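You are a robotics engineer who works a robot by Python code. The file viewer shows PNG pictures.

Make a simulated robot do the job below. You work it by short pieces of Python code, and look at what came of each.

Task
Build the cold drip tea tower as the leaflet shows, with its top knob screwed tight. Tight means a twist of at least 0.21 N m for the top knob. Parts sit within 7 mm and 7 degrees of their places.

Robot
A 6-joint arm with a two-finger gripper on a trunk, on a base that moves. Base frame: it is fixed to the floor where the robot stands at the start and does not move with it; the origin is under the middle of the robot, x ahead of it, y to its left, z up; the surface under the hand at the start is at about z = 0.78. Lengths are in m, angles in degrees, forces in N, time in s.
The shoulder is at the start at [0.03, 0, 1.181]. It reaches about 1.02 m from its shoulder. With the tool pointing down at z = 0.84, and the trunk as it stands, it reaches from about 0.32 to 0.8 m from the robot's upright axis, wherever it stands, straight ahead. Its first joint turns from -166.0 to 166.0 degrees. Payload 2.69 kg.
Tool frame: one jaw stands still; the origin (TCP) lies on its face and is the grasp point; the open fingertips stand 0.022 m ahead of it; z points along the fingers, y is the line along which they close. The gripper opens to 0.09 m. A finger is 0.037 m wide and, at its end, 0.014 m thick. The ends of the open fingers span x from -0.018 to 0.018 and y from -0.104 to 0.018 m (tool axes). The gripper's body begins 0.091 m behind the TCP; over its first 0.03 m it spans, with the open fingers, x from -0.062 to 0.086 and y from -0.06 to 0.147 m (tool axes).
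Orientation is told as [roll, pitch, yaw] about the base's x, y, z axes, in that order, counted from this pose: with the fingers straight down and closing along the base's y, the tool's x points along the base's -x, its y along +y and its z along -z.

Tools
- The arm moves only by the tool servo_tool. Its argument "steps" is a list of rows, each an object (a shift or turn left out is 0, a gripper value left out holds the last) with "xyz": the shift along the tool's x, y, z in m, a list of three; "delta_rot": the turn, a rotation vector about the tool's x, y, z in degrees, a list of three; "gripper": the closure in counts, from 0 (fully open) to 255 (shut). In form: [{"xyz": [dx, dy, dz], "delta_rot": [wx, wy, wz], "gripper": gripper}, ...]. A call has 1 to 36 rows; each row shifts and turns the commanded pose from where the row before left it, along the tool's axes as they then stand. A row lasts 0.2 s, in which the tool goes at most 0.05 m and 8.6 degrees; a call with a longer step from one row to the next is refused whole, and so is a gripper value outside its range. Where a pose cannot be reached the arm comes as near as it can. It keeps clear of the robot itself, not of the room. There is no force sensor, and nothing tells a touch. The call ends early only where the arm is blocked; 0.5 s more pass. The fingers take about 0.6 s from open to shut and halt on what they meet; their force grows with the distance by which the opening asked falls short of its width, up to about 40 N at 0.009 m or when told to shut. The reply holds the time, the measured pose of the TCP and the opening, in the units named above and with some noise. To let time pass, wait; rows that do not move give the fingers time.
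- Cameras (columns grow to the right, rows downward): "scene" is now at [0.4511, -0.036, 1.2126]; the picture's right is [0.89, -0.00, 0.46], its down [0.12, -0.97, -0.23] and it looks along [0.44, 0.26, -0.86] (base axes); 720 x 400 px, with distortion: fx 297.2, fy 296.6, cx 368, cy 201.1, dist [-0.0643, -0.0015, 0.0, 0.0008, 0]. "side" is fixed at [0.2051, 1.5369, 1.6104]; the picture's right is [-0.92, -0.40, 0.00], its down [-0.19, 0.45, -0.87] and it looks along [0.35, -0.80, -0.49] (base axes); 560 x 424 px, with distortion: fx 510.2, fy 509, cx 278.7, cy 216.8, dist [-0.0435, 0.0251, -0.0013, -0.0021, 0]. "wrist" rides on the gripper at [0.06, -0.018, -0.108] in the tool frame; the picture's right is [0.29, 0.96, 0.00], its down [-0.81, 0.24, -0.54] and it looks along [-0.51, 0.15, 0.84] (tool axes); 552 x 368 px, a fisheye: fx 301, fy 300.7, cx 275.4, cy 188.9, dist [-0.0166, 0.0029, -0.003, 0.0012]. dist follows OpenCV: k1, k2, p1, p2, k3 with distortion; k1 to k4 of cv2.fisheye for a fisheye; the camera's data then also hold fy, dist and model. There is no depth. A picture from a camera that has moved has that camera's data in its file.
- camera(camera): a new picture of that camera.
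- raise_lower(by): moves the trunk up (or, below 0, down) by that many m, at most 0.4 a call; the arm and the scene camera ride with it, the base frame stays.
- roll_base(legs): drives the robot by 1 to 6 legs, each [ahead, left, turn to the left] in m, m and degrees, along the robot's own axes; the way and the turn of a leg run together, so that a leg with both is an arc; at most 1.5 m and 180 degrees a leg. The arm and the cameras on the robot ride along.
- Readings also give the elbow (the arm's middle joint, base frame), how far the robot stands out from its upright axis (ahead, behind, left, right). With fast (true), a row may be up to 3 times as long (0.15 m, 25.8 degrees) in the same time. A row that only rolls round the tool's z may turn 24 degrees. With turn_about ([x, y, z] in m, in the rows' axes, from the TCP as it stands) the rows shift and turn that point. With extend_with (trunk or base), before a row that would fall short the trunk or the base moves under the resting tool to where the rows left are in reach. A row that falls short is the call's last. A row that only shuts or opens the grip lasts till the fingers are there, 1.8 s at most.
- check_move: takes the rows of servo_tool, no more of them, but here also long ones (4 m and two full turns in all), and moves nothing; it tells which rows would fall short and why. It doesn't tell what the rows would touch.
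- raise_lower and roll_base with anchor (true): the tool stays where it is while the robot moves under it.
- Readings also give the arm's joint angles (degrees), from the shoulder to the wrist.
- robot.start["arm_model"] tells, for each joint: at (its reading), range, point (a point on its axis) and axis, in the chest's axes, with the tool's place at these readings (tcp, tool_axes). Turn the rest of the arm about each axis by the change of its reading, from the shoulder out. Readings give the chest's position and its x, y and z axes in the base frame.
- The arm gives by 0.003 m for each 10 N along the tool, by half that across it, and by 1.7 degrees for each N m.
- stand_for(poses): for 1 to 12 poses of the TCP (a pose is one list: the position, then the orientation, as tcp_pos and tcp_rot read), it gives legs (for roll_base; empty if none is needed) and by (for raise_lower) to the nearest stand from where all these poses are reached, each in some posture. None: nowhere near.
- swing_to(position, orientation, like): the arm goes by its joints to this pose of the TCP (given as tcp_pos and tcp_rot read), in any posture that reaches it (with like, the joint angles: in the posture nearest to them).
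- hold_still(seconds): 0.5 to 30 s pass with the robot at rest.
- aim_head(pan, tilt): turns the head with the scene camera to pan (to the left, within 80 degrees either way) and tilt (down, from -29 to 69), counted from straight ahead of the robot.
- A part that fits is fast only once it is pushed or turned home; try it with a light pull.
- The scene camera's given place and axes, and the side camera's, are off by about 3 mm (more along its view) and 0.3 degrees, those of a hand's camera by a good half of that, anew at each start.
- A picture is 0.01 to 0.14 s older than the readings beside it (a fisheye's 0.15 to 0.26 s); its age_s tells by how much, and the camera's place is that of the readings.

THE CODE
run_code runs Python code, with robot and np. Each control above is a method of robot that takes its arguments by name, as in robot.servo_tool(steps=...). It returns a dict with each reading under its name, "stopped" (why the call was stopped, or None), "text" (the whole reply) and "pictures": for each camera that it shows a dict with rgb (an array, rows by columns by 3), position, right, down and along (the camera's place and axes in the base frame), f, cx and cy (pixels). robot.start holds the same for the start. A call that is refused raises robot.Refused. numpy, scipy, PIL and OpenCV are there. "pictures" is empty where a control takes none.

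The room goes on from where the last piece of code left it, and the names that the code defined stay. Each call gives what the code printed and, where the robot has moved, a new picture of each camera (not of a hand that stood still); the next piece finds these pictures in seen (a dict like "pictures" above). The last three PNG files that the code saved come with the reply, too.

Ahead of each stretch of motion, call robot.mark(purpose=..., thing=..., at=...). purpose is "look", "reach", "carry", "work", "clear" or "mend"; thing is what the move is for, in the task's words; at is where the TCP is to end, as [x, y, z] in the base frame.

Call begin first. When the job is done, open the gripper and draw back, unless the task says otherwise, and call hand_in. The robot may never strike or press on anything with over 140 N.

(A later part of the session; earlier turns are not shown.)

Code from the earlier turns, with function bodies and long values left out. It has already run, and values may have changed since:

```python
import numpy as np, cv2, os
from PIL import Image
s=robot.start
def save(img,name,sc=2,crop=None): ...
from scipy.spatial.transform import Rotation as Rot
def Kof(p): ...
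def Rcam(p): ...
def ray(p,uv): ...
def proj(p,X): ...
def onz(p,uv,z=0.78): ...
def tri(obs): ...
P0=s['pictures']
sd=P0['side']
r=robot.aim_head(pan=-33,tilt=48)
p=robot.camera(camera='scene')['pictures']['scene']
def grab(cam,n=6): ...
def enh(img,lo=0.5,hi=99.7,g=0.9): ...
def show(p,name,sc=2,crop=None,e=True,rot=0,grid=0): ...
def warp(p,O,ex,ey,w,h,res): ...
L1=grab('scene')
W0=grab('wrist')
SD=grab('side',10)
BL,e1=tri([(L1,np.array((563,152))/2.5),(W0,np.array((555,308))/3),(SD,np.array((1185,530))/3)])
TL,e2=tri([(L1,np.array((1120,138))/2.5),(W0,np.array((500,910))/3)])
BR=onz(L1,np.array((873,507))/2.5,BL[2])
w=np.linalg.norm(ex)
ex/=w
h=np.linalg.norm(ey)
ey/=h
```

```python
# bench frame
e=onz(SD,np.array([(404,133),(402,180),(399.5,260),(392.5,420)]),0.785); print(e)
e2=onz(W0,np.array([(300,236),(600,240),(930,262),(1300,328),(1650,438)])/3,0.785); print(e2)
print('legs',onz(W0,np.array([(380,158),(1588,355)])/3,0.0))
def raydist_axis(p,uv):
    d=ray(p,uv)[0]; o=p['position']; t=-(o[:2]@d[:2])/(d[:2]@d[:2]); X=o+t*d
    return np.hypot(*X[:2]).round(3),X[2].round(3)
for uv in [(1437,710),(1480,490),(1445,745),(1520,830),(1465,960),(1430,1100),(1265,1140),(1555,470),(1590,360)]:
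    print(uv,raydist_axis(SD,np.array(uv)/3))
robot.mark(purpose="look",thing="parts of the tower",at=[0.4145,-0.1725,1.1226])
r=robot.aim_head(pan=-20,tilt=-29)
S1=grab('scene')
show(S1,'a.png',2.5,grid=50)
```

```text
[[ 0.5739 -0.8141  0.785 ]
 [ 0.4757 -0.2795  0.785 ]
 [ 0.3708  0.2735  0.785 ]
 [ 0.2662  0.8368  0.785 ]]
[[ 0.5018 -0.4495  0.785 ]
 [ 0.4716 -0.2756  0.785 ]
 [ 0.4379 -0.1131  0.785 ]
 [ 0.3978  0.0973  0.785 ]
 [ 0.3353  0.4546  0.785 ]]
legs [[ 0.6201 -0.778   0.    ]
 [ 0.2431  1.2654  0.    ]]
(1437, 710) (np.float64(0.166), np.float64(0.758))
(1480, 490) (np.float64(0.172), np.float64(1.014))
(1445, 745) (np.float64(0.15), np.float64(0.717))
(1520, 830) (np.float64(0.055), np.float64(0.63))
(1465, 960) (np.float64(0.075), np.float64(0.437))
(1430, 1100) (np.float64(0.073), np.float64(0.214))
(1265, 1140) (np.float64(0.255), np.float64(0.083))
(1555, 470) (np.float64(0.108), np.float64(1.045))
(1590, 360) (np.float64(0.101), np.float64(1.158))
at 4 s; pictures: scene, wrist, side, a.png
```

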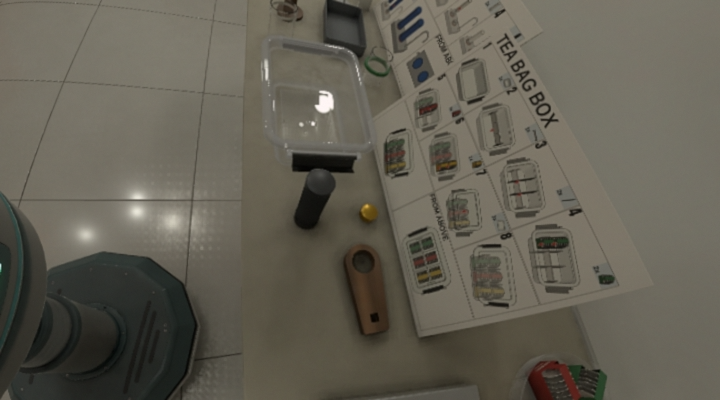

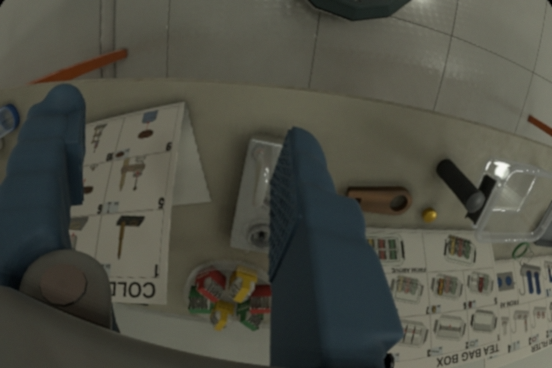

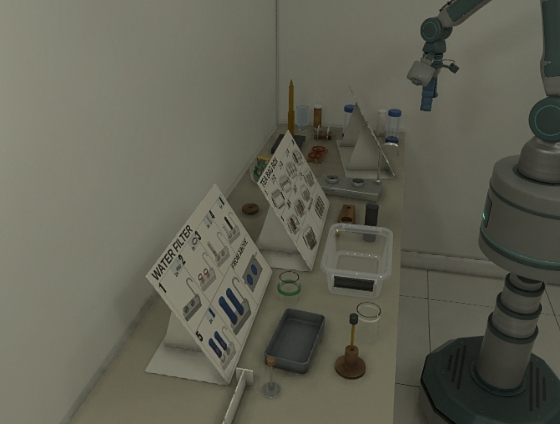

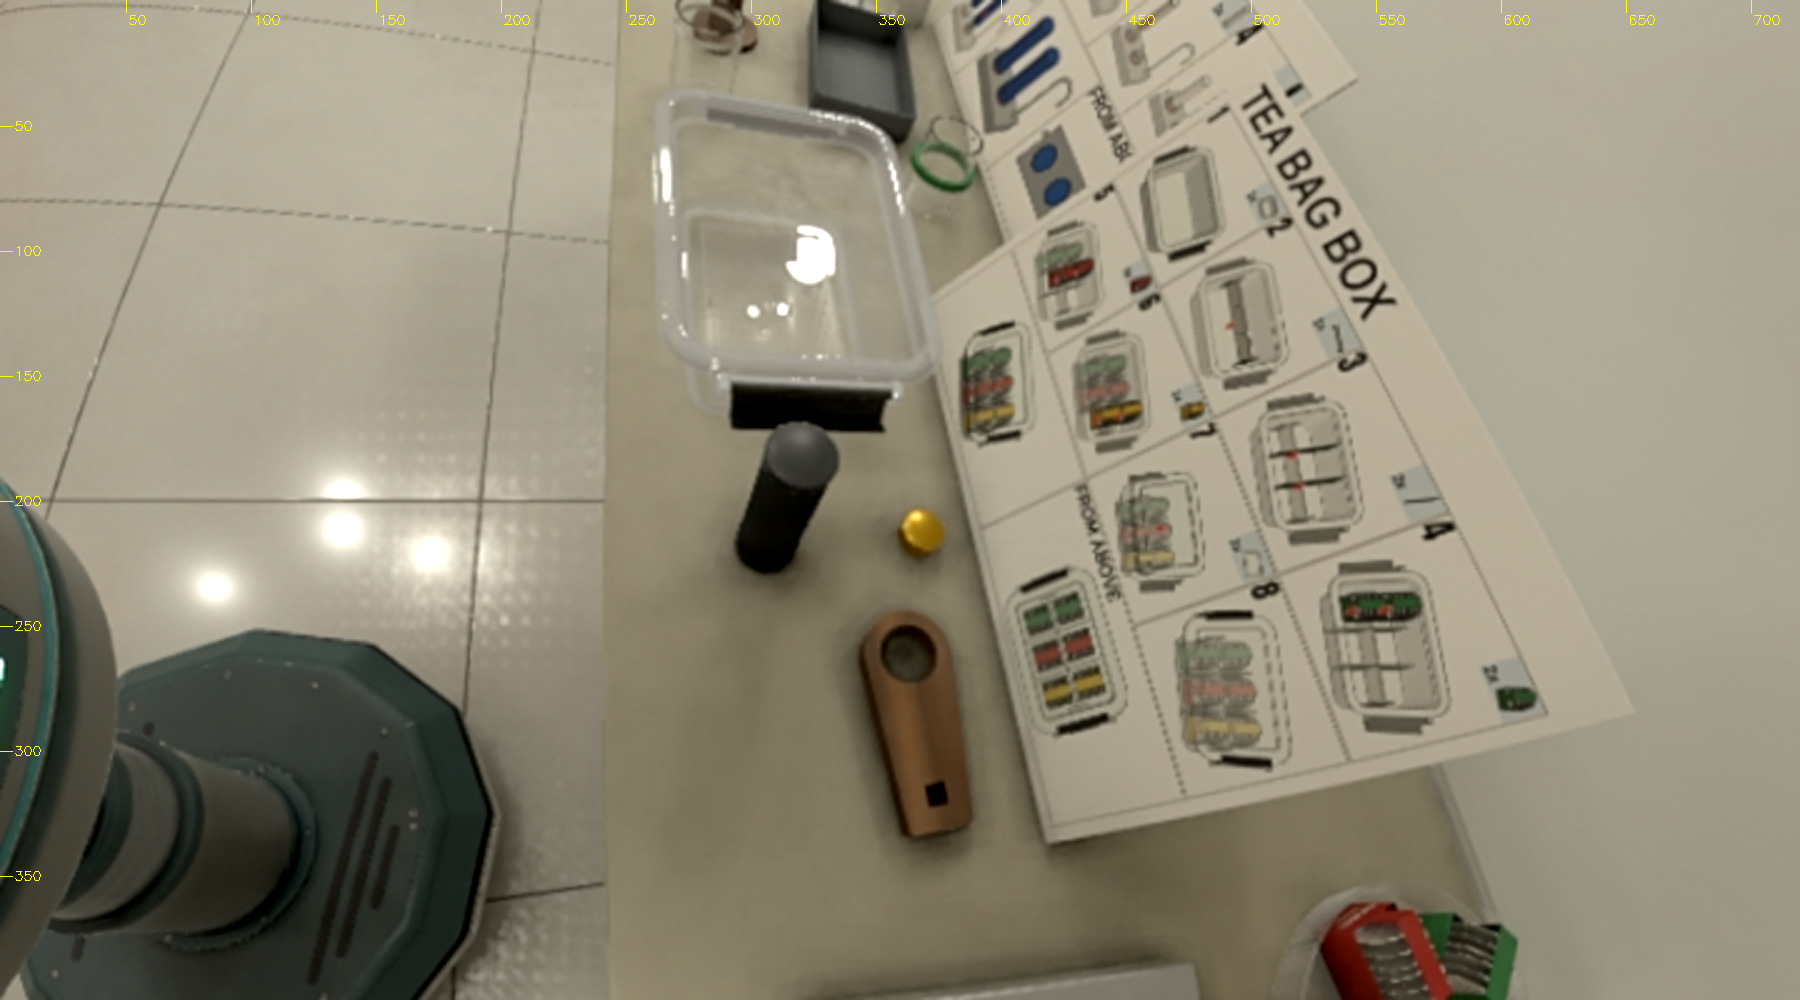

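```python
from scipy.optimize import least_squares
from scipy.ndimage import map_coordinates, gaussian_filter
th0=np.radians(10.5); A=np.array([np.cos(th0),np.sin(th0),0]); B=np.array([-np.sin(th0),np.cos(th0),0]); Z=np.array([0,0,1.])
def ab(X): X=np.array(X); return np.stack([X@A,X@B,X@Z],-1)
def W(a,b,z): return a*A+b*B+z*Z
def circ(c,r,n=90,R=np.eye(3)):
    t=np.linspace(0,2*np.pi,n); return np.array(c)+(np.c_[r*np.cos(t),r*np.sin(t),0*t])@R.T
def over(p,name,curves,sc=6,crop=None,grid=10,m=15,col=(255,0,255),dots=False):
    uvs=[proj(p,c) for c in curves]
    if crop is None:
        al=np.vstack(uvs); crop=(max(al[:,0].min()-m,0),max(al[:,1].min()-m,0),al[:,0].max()+m,al[:,1].max()+m)
    crop=[max(int(c),0) for c in crop]
    im=np.ascontiguousarray(show(p,None,sc,crop,grid=grid))
    for uv in uvs:
        q=((uv-crop[:2]+0.5)*sc-0.5)
        if len(q)==1: cv2.drawMarker(im,tuple(int(round(x)) for x in q[0]),col,cv2.MARKER_CROSS,12,1)
        elif dots:
            for x in q[::2]: cv2.circle(im,(int(round(x[0])),int(round(x[1]))),1,col,-1)
        else: cv2.polylines(im,[np.round(q*16).astype(np.int32)],False,col,1,cv2.LINE_AA,4)
    if name: Image.fromarray(im).save(name)
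    return im
def tile(ims,name):
    h=max(i.shape[0] for i in ims)
    Image.fromarray(np.hstack([np.pad(i,((0,h-i.shape[0]),(0,6),(0,0))) for i in ims])).save(name)
a=show(SD,None,12,(345,295,390,350),grid=5); b=show(S1,None,12,(260,0,310,55),grid=5)
tile([a,b],'a.png')
a=show(SD,None,12,(270,262,310,312),grid=5); b=show(S1,None,12,(355,40,400,98),grid=5)
tile([a,b],'b.png')
```

```text
at 4 s; pictures: a.png, b.png
```

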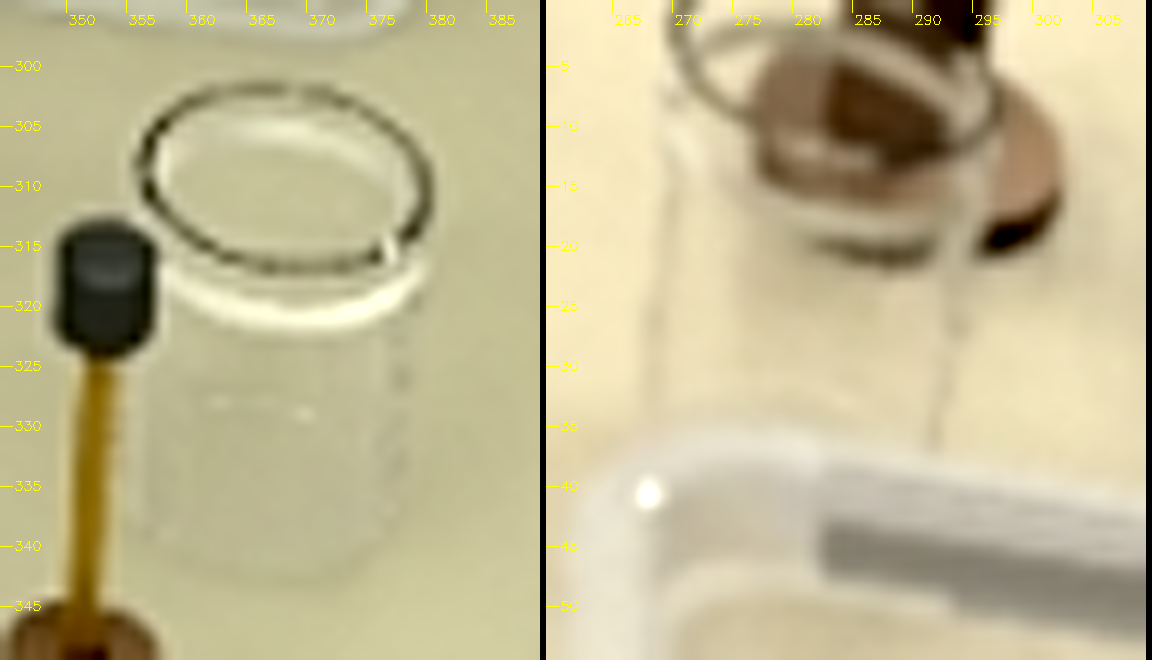

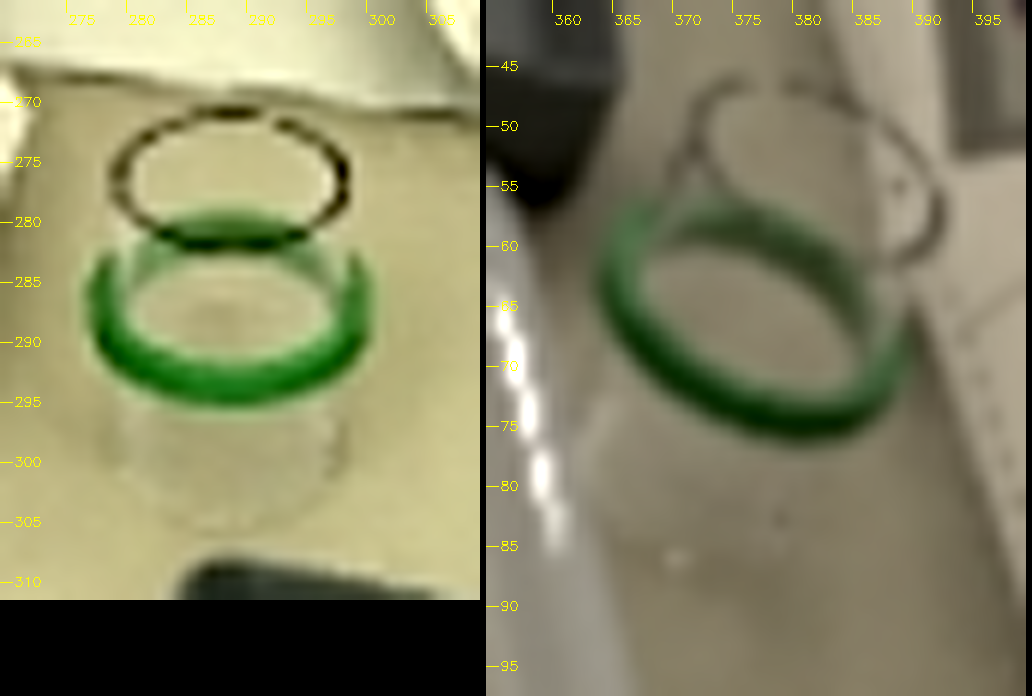

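```python
car,e=tri([(SD,(368.2,309.3)),(S1,(283.7,4))]); print('carafe rim',car,ab(car),e,'dia',24/510*((car-SD['position'])@SD['along']))
grn,e=tri([(SD,(288.5,276.3)),(S1,(382,54))]); print('green rim',grn,ab(grn),e,'dia',19.5/510*((grn-SD['position'])@SD['along']))
print('carafe bottom',onz(SD,(366,335.5),0.785), 'needle top', ab(onz(SD,(353.3,315.5),0.92)))
print('box rim', ab(onz(SD,[(320,266),(388,277),(392,230),(332,223)],0.885)))
R0=np.diag([-1.,1,-1])
def Rof(rpy): return Rot.from_euler('xyz',rpy,degrees=True).as_matrix()@R0
def rpyof(R): return Rot.from_matrix(R@R0).as_euler('xyz',degrees=True)
def Rz(d): return Rot.from_euler('z',d,degrees=True).as_matrix()
def Rax(ax,d): return Rot.from_rotvec(np.array(ax)/np.linalg.norm(ax)*np.radians(d)).as_matrix()
def Ryaw(y): return Rz(10.5+y)@R0     # yaw relative to the bench
AM=s['arm_model']
def fk(q,st):
    R=np.eye(3); t=np.zeros(3); pts=[]
    for i in range(7):
        p=np.array(AM['point'][i]); ax=np.array(AM['axis'][i]); pts.append(R@p+t)
        if np.linalg.norm(ax)<.5: continue
        Ri=Rax(ax,q[i]-AM['at'][i]); t=R@(p-Ri@p)+t; R=R@Ri
    C=np.array(st['chest axes']).T; c=np.array(st['chest position'])
    return C@(R@np.array(AM['tcp'])+t)+c, C@R@np.array(AM['tool_axes']).T, np.array(pts)@C.T+c
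def ik(p,R,st,q0=None):
    q0=np.array(st['joint angles'] if q0 is None else q0,float); idx=[0,1,3,4,5,6]
    def f(x):
        q=q0.copy(); q[idx]=x; pp,RR,_=fk(q,st)
        return np.r_[pp-p,0.2*Rot.from_matrix(RR@R.T).as_rotvec()]
    o=least_squares(f,q0[idx]); q=q0.copy(); q[idx]=o.x
    return q,np.linalg.norm(o.fun)
def now(n=4):
    rs=[robot.camera(camera='side') for i in range(n)]
    st=dict(rs[-1]); st['p']=np.mean([r['tcp_pos'] for r in rs],0)
    st['R']=Rot.from_matrix([Rof(r['tcp_rot']) for r in rs]).mean().as_matrix(); return st
print(robot.camera(camera='side').keys())
```

```text
carafe rim [0.3814 0.6197 0.8611] [0.488  0.5398 0.8611] [0.0019, 0.0019] dia 0.05463325732825462
green rim [0.6007 0.5638 0.8547] [0.6934 0.4449 0.8547] [0.0012, 0.0012] dia 0.04913262540960448
carafe bottom [0.3771 0.6225 0.785 ] needle top [0.5144 0.6404 0.92  ]
box rim [[0.6162 0.4267 0.885 ]
 [0.4482 0.4367 0.885 ]
 [0.4465 0.2066 0.885 ]
 [0.6162 0.2047 0.885 ]]
dict_keys(['stopped', 'text', 'taken', 'pictures'])
at 4 s; pictures: none, as the robot has not moved
```

```python
print(robot.camera(camera='side')['text'])
from scipy.spatial.transform import Slerp, RotationSpline
from scipy.interpolate import PchipInterpolator
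ST={}
def upd(r):
    global ST
    ST=dict(r); ST['p']=np.array(r['tcp_pos']); ST['R']=Rof(r['tcp_rot']); return r
upd(r)
GR=[0]
def g_of(w): return int(round(np.clip(255*(1-w/0.09),0,255)))
def plan(wps,v=0.035,wv=6.5,blend=0.06,p0=None,R0_=None,g0=None,ease=True):
    """wps: list of (p,R[,g]); corners rounded; returns list of (p,R,g)"""
    P=[ST['p'] if p0 is None else p0]; Rs=[ST['R'] if R0_ is None else R0_]; G=[GR[0] if g0 is None else g0]
    for w in wps:
        P.append(np.array(w[0],float)); Rs.append(Rs[-1] if w[1] is None else w[1]); G.append(w[2] if len(w)>2 and w[2] is not None else G[-1])
    P=np.array(P); n=len(P)
    ang=[np.degrees(Rot.from_matrix(Rs[i].T@Rs[i+1]).magnitude()) for i in range(n-1)]
    dl=np.linalg.norm(np.diff(P,axis=0),axis=1)
    T=np.maximum(np.maximum(dl/v,np.array(ang)/wv),1e-3); tk=np.r_[0,np.cumsum(T)]
    sl=Slerp(tk,Rot.from_matrix(Rs))
    def at(t):
        t=float(np.clip(t,0,tk[-1]))
        for i in range(1,n-1):
            h=min(blend/v,T[i-1]/2,T[i]/2)
            if abs(t-tk[i])<h:
                u=(t-tk[i]+h)/(2*h); a=P[i]+(P[i-1]-P[i])*h/T[i-1]; b=P[i]+(P[i+1]-P[i])*h/T[i]
                p=(1-u)**2*a+2*u*(1-u)*P[i]+u*u*b
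                ra=sl(tk[i]-h); rb=sl(tk[i]+h); rm=Rot.from_matrix(Rs[i])
                q=(1-u)**2*(rm.inv()*ra).as_rotvec()+u*u*(rm.inv()*rb).as_rotvec()
                return p,(rm*Rot.from_rotvec(q)).as_matrix(),np.interp(t,tk,G)
        return np.array([np.interp(t,tk,P[:,k]) for k in range(3)]),sl(t).as_matrix(),np.interp(t,tk,G)
    L=tk[-1]
    N=int(np.ceil(L+(2 if ease and L>1.5 else 0)-1e-6)); N=max(N,1)
    w=np.ones(N)
    if ease and N>=4: w[0]=w[-1]=0.33; w[1]=w[-2]=0.7
    ts=np.cumsum(w)/w.sum()*L
    return [(P[0],Rs[0],G[0])]+[at(t) for t in ts]
def rows_of(path,about=None):
    rows=[]
    for (p,R,g),(p2,R2,g2) in zip(path[:-1],path[1:]):
        rows.append(dict(xyz=(R.T@(p2-p)).tolist(),delta_rot=np.degrees(Rot.from_matrix(R.T@R2).as_rotvec()).tolist(),gripper=int(round(g2))))
    return rows
def brief(r):
    print('t',r['t'],'abz',ab(ST['p']),'rpy',r['tcp_rot'],'w',r['grip_width'],'q',r['joint angles'],'stopped',r['stopped'])
def run(path,**kw):
    rows=rows_of(path)
    for i in range(0,len(rows),36):
        r=upd(robot.servo_tool(steps=rows[i:i+36],**kw)); GR[0]=rows[min(i+35,len(rows)-1)]['gripper']
        if r['stopped']: break
    brief(r); print('  err mm',((ST['p']-path[-1][0])@np.array([A,B,Z]).T*1000).round(1),'deg',np.degrees(Rot.from_matrix(ST['R']@path[-1][1].T).as_rotvec()).round(2))
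    return r
def go(wps,**kw): return run(plan(wps,**kw))
def chk(path,verbose=True):
    rows=rows_of(path)
    q=None
    for k,(p,R,g) in enumerate(path):
        q,e=ik(p,R,ST,q)
        if verbose and (k%4==0 or k==len(path)-1): print(k,ab(p),q.round(0),round(e,4),'elbow',ab(fk(q,ST)[2][3]).round(2))
    if len(rows)<=36: print(robot.check_move(steps=rows)['text'])
# hover over the carafe
Rc=Ryaw(20)
pc=car+Rc[:,1]*(0.0275+0.008); pc[2]=0.97
path=plan([(W(0.40,0.2,1.11),Ryaw(8),0),(pc,Rc,g_of(0.08))],blend=0.15)
chk(path)
```

```text
taken
0 [ 0.3763 -0.2451  1.1224] [ 24.  10.   0. 120.   0.  50. -24.] 0.0 elbow [ 0.12 -0.07  1.57]
4 [ 0.3818 -0.1423  1.1195] [ 11.   5.   0. 127.   0.  48. -15.] 0.0 elbow [ 0.1  -0.03  1.58]
8 [ 0.389  -0.0066  1.1158] [-10.   3.   0. 131.   0.  46.   0.] 0.0 elbow [ 0.09 -0.01  1.58]
12 [0.3976 0.1283 1.1087] [-31.   8.   0. 126.   0.  46.  15.] 0.0 elbow [0.12 0.03 1.58]
16 [0.4137 0.2587 1.0838] [-45.  19.   0. 115.   0.  46.  25.] 0.0 elbow [0.17 0.09 1.55]
20 [0.4375 0.3847 1.0407] [-54.  34.   0.  98.  -0.  49.  30.] 0.0 elbow [0.22 0.17 1.5 ]
24 [0.4629 0.5097 0.9938] [-60.  51.   0.  73.  -0.  56.  32.] 0.0 elbow [0.25 0.25 1.41]
27 [0.4758 0.5732 0.97  ] [-63.  62.   0.  54.  -0.  64.  32.] 0.0 elbow [0.26 0.29 1.34]
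every row is in reach
at 4 s; pictures: scene, wrist, side
```

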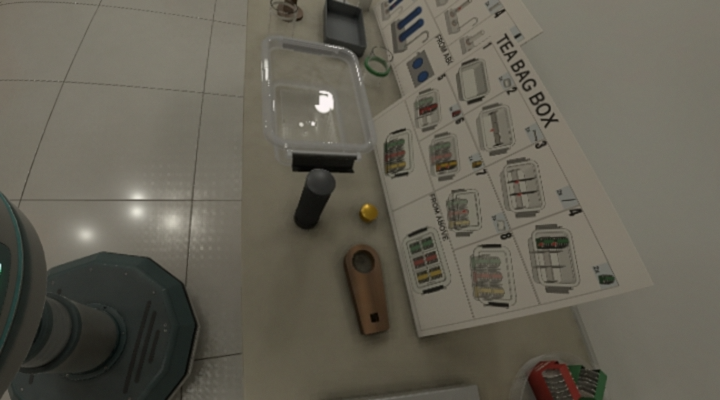

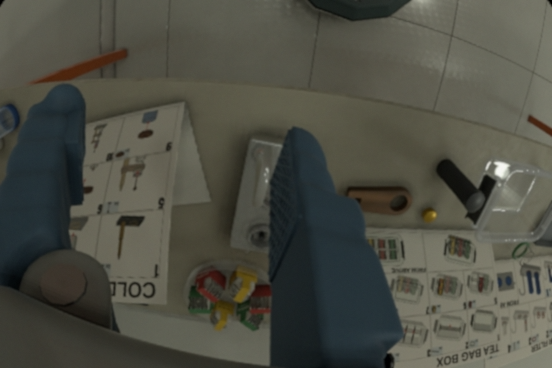

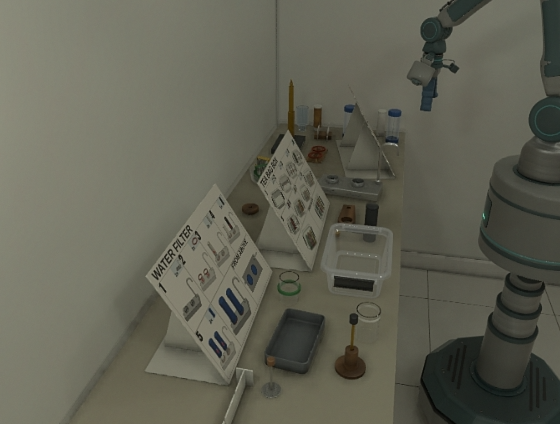

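```python
robot.mark(purpose="reach",thing="carafe",at=[float(pc[0]),float(pc[1]),0.84])
pc[2]=0.975
r=go([(W(0.40,0.2,1.11),Ryaw(8),0),(pc,Rc,g_of(0.08))],blend=0.15)
S2=grab('scene'); W2=grab('wrist'); SD2=grab('side')
show(S2,'a.png',2.5,grid=50); show(W2,'b.png',3,grid=50); show(SD2,'c.png',4,(260,90,480,400),grid=20)
```

```text
t 9.6 abz [0.4745 0.5756 0.972 ] rpy [-0.2, 0.1, 30.5] w 0.0803 q [-63.1, 60.8, 0.0, 55.5, -0.2, 63.7, 32.8] stopped None
  err mm [-1.3  2.4 -3. ] deg [-0.22 -0.02  0.  ]
at 10 s; pictures: scene, wrist, side, a.png, b.png, c.png
```

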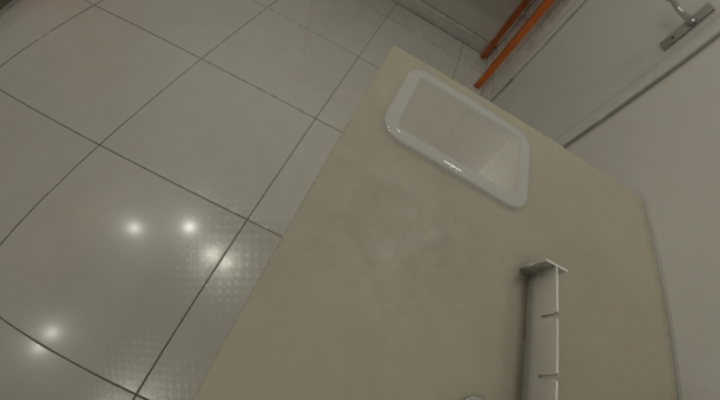

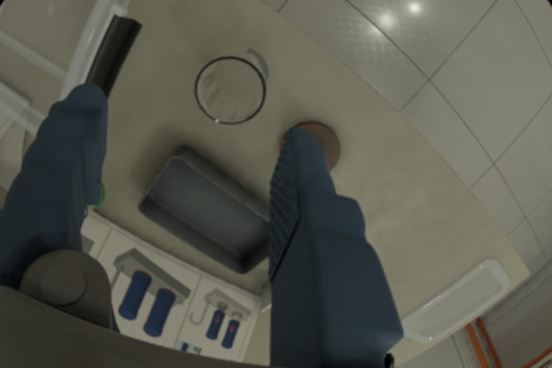

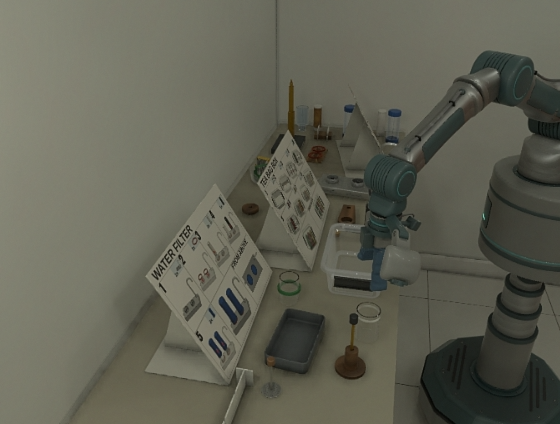

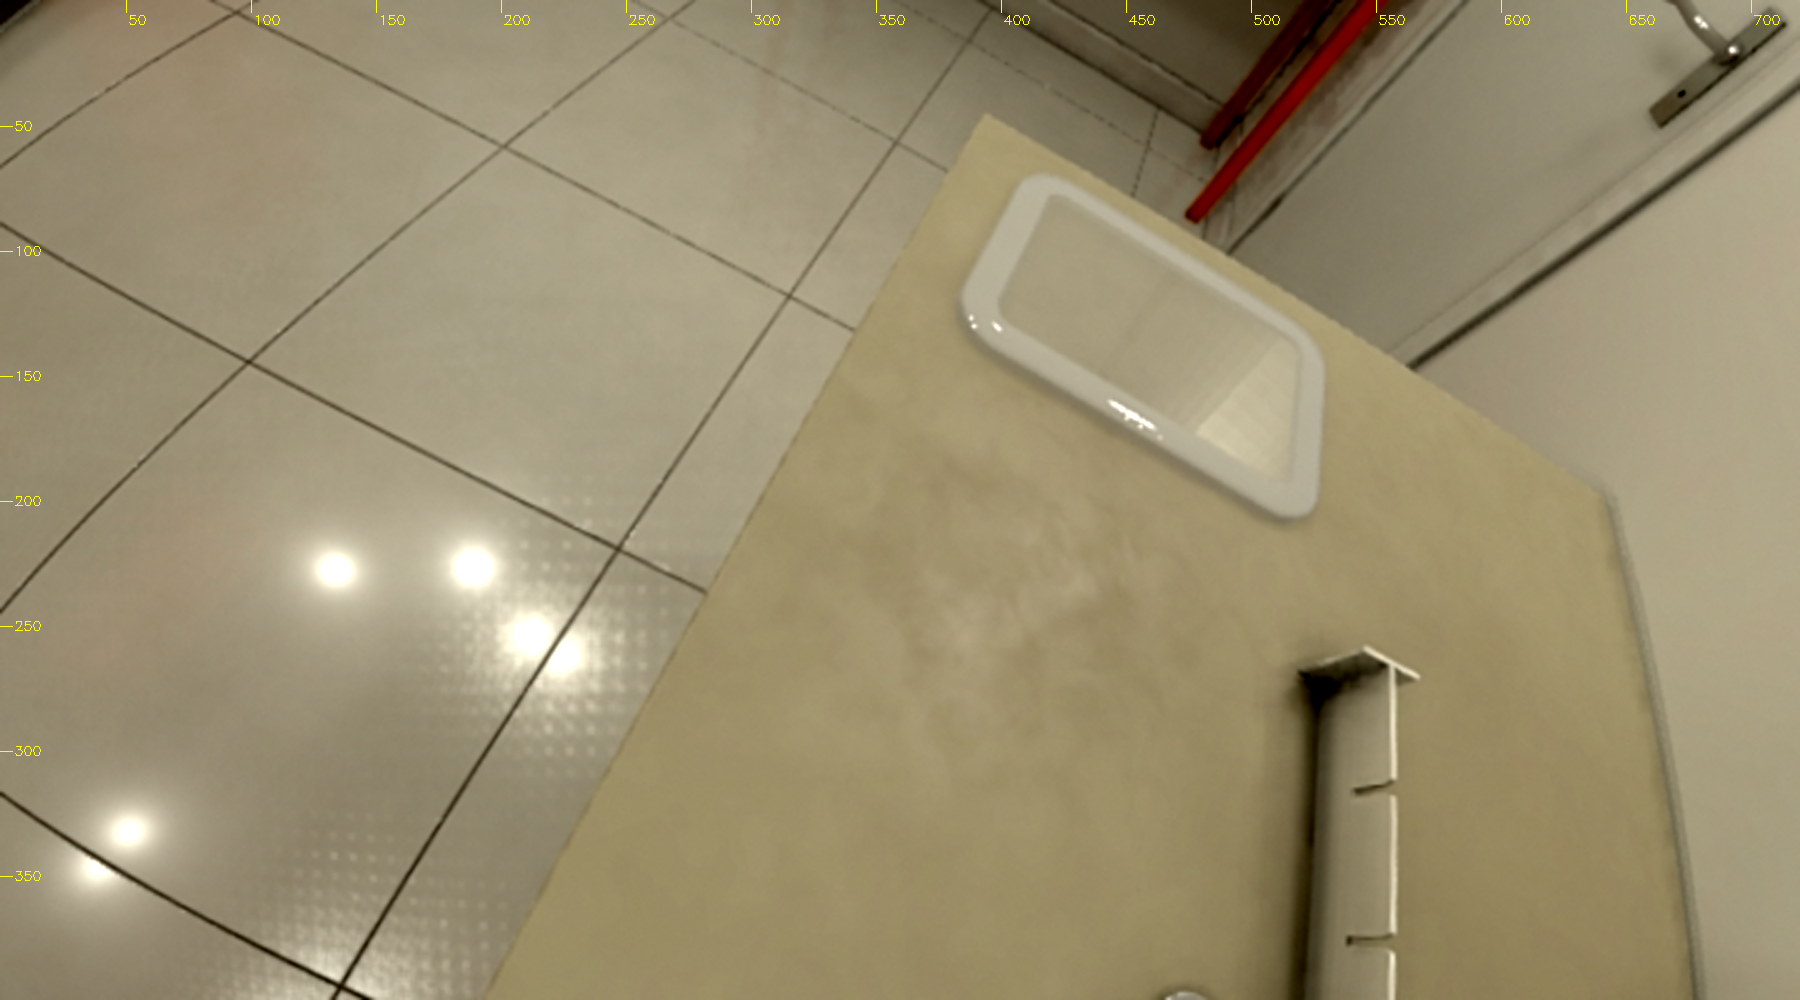

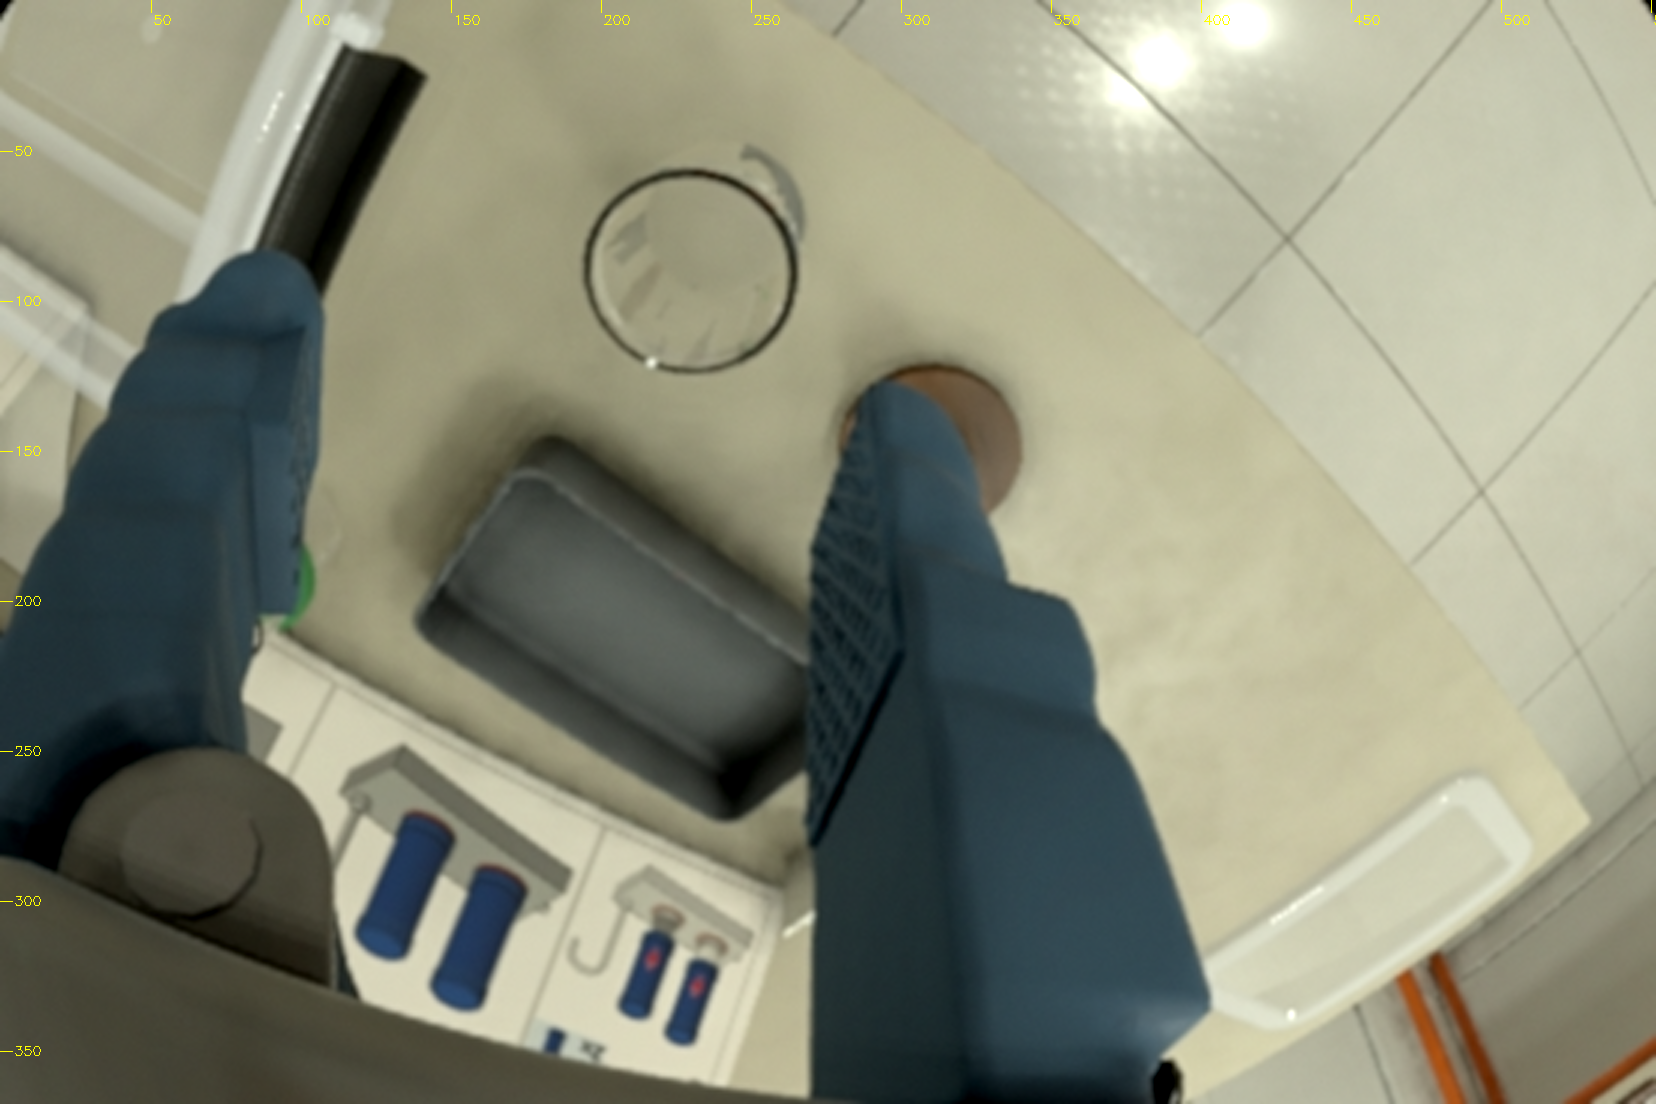

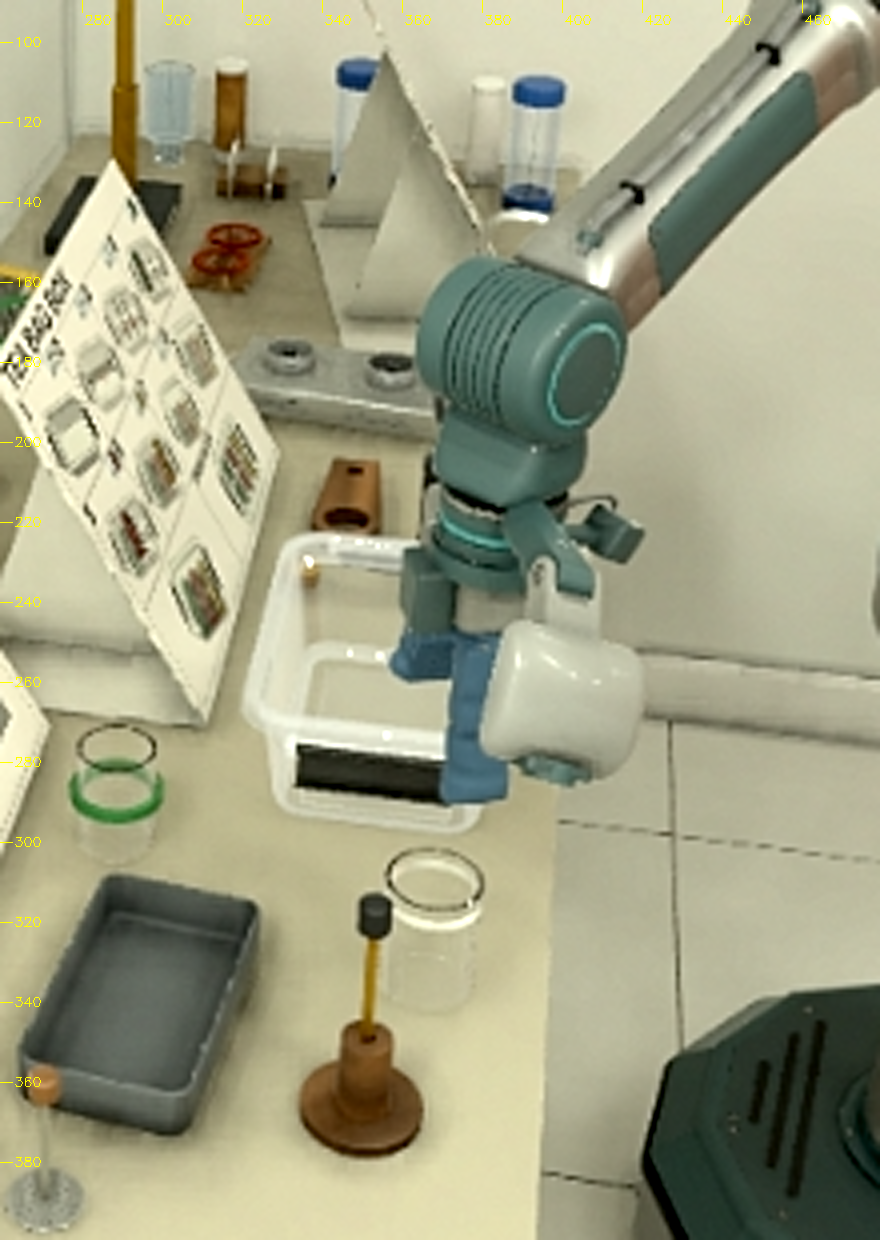

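```python
def intool(p,st=None):
    st=ST if st is None else st
    q=dict(p); R=st['R']; q['position']=R.T@(p['position']-st['p'])
    for k in ['right','down','along']: q[k]=R.T@p[k]
    return q
w2=intool(W2); print(w2['position'],w2['right'],w2['down'],w2['along'])
WC={k:w2[k] for k in w2 if k!='rgb'}
def onplane(p,uv,n,d):
    r=ray(p,uv); n=np.array(n,float); t=(d-p['position']@n)/(r@n); return p['position']+r*t[:,None]
print('fixed pad on y=0',onplane(WC,np.array([(880,385),(900,650),(815,845),(812,545)])/3,(0,1,0),0))
for x in (0.016,):
    print('open .09',onplane(WC,np.array([(200,255),(250,340),(245,612),(190,850)])/3,(1,0,0),x))
    print('open .08',onplane(WC,np.array([(265,252),(305,325),(297,612),(190,850)])/3,(1,0,0),x))
def gray(p,ch=None):
    im=p['rgb'].astype(np.float32); return im.mean(2) if ch is None else im@np.array(ch,np.float32)
def snap(p,pts3,mode='dark',rng=3.,ch=None,sig=0.6):
    """move projected curve points along the normal to a dark/bright ridge or an edge"""
    g=gaussian_filter(gray(p,ch),sig); uv=proj(p,pts3); t=np.gradient(uv,axis=0); n=np.c_[t[:,1],-t[:,0]]; n/=np.linalg.norm(n,axis=1,keepdims=True)+1e-9
    ss=np.arange(-rng,rng+.01,0.1); q=uv[:,None]+n[:,None]*ss[None,:,None]
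    v=map_coordinates(g,[q[...,1],q[...,0]],order=3,mode='nearest')
    if mode=='dark': sc=-v
    elif mode=='bright': sc=v
    else:
        d=np.gradient(v,axis=1)*10; sc=np.abs(d) if mode=='edge' else (d if mode=='up' else -d)
    k=sc.argmax(1); ok=(k>0)&(k<len(ss)-1)&(uv[:,0]>2)&(uv[:,1]>2)&(uv[:,0]<g.shape[1]-3)&(uv[:,1]<g.shape[0]-3)
    return uv+n*ss[k][:,None],n,ok,(sc.max(1)-(np.median(sc,axis=1) if mode in('dark','bright') else 0))
def fitcirc(ps,c,r,mode='dark',fix=(),rngs=(5,3,2),ch=None,mask=None,R=np.eye(3),minc=1.0,verbose=True):
    x=np.r_[c,r].astype(float); free=[i for i in range(4) if 'xyzr'[i] not in fix]
    for rg in rngs:
        obs=[]
        for i,p in enumerate(ps):
            uv,n,ok,cn=snap(p,circ(x[:3],x[3],R=R),mode,rg,ch); ok&=cn>minc
            if mask is not None and mask[i] is not None: ok&=mask[i](uv)
            obs.append((p,uv,n,ok))
        def f(y):
            xx=x.copy(); xx[free]=y
            return np.concatenate([((proj(p,circ(xx[:3],xx[3],R=R))-uv)*n).sum(1)[ok] for p,uv,n,ok in obs])
        o=least_squares(f,x[free],loss='cauchy',f_scale=0.4,x_scale=0.001); x[free]=o.x
    if verbose: print('fit',x,'ab',ab(x[:3]),'n',len(o.fun),'med res',np.median(np.abs(o.fun)).round(2))
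    return x[:3],x[3]
c1,r1=fitcirc([W2,SD],car,0.027,rngs=(8,4,2))
c2,r2=fitcirc([W2],c1,r1,fix='z')
tile([over(W2,None,[circ(c1,r1)],dots=True),over(SD,None,[circ(c1,r1)],sc=10,dots=True)],'a.png')
```

```text
[ 0.0619 -0.0198 -0.1088] [0.2863 0.9582 0.0009] [-0.8083  0.242  -0.5367] [-0.5145  0.1529  0.8438]
fixed pad on y=0 [[ 0.0212  0.      0.0079]
 [ 0.0178  0.     -0.0471]
 [-0.0085  0.     -0.0478]
 [-0.0129  0.      0.0194]]
open .09 [[ 0.016  -0.1098  0.0118]
 [ 0.016  -0.0813 -0.0147]
 [ 0.016  -0.0527 -0.0611]
 [ 0.016  -0.0454 -0.0826]]
open .08 [[ 0.016  -0.1005  0.0184]
 [ 0.016  -0.0774 -0.0067]
 [ 0.016  -0.0487 -0.0593]
 [ 0.016  -0.0454 -0.0826]]
fit [0.3802 0.619  0.8607 0.0261] ab [0.4866 0.5393 0.8607] n 177 med res 0.12
fit [0.3802 0.619  0.8607 0.0261] ab [0.4867 0.5393 0.8607] n 88 med res 0.1
at 10 s; pictures: a.png
```

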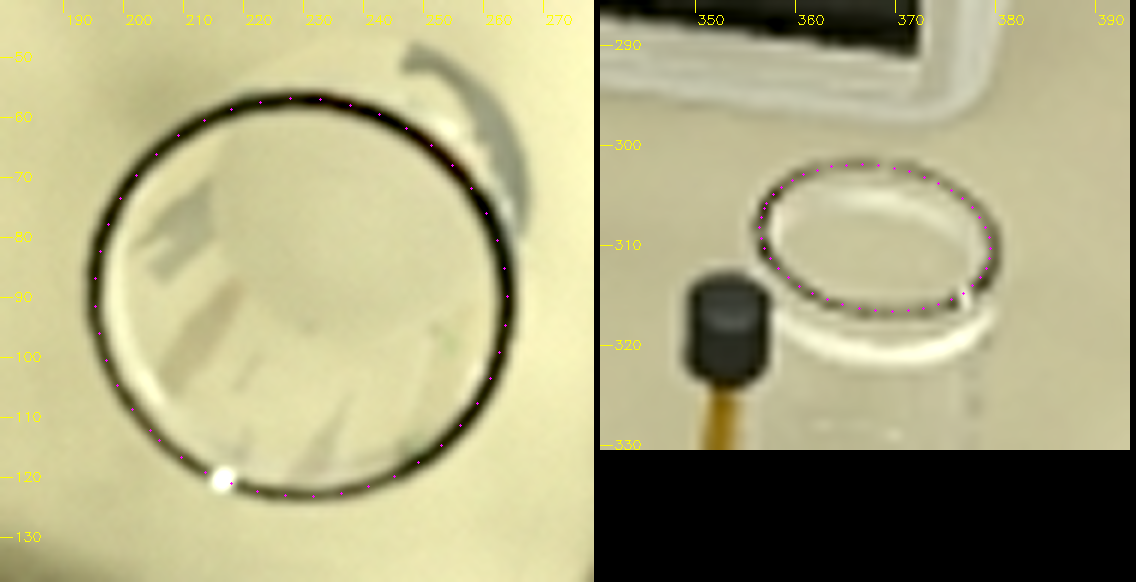

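```python
car=c1
print('latch',ab(onz(W2,[(142,25),(107,95)],0.85)),ab(onz(W2,[(142,25),(107,95)],0.87)))
cb,rb=fitcirc([W2],W(0.512,0.645,0.793),0.033,mode='edge',fix='z',rngs=(8,4,2),mask=[lambda uv:(uv[:,0]>318)|(uv[:,1]<124)])
nb=onz(SD,(349.8,366.5),0.793); print('stand base',ab(nb))
d=ray(SD,(353.3,315.5))[0]; t=((nb-SD['position'])[:2]@d[:2])/(d[:2]@d[:2]); print('needle top',ab(SD['position']+t*d))
print('head cam in tool',intool(S2)['position'])
# table height from the bench's front edge and left corner
print(tri([(S2,(394.5,45.5)),(W2,(530,273))]))
```

```text
latch [[0.4817 0.4489 0.85  ]
 [0.551  0.4481 0.85  ]] [[0.4766 0.4565 0.87  ]
 [0.5399 0.4558 0.87  ]]
fit [0.3848 0.7263 0.793  0.0341] ab [0.5107 0.644  0.793 ] n 41 med res 0.11
stand base [0.5107 0.6586 0.793 ]
needle top [0.5137 0.6587 0.9351]
head cam in tool [-0.0221  0.1545 -0.1005]
(array([0.1735, 1.3471, 0.7552]), [0.0018, 0.0018])
at 10 s; pictures: none, as the robot has not moved
```

```python
Rc=Ryaw(35)
def gp(c,R,off,z): p=np.array(c)+R[:,1]*off; p[2]=z; return p
pg=gp(car,Rc,0.028,0.846)
robot.mark(purpose="reach",thing="carafe",at=pg.tolist())
path=plan([(gp(car,Rc,0.033,0.91),Rc,g_of(0.076)),(gp(car,Rc,0.032,0.852),Rc),(pg,Rc)],v=0.02,wv=5,blend=0.015)
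path+=[(pg,Rc,g_of(0.05))]*3
r=run(path)
W3=grab('wrist'); SD3=grab('side')
show(W3,'b.png',3,grid=50); show(SD3,'c.png',6,(310,220,440,380),grid=20)
```

```text
t 13.6 abz [0.4694 0.561  0.846 ] rpy [0.0, -0.4, 45.5] w 0.0579 q [-62.7, 69.0, 0.0, 59.5, -0.1, 50.9, 17.3] stopped None
  err mm [-1.2 -1.3  0. ] deg [ 0.29 -0.28 -0.  ]
at 14 s; pictures: scene, wrist, side, b.png, c.png
```

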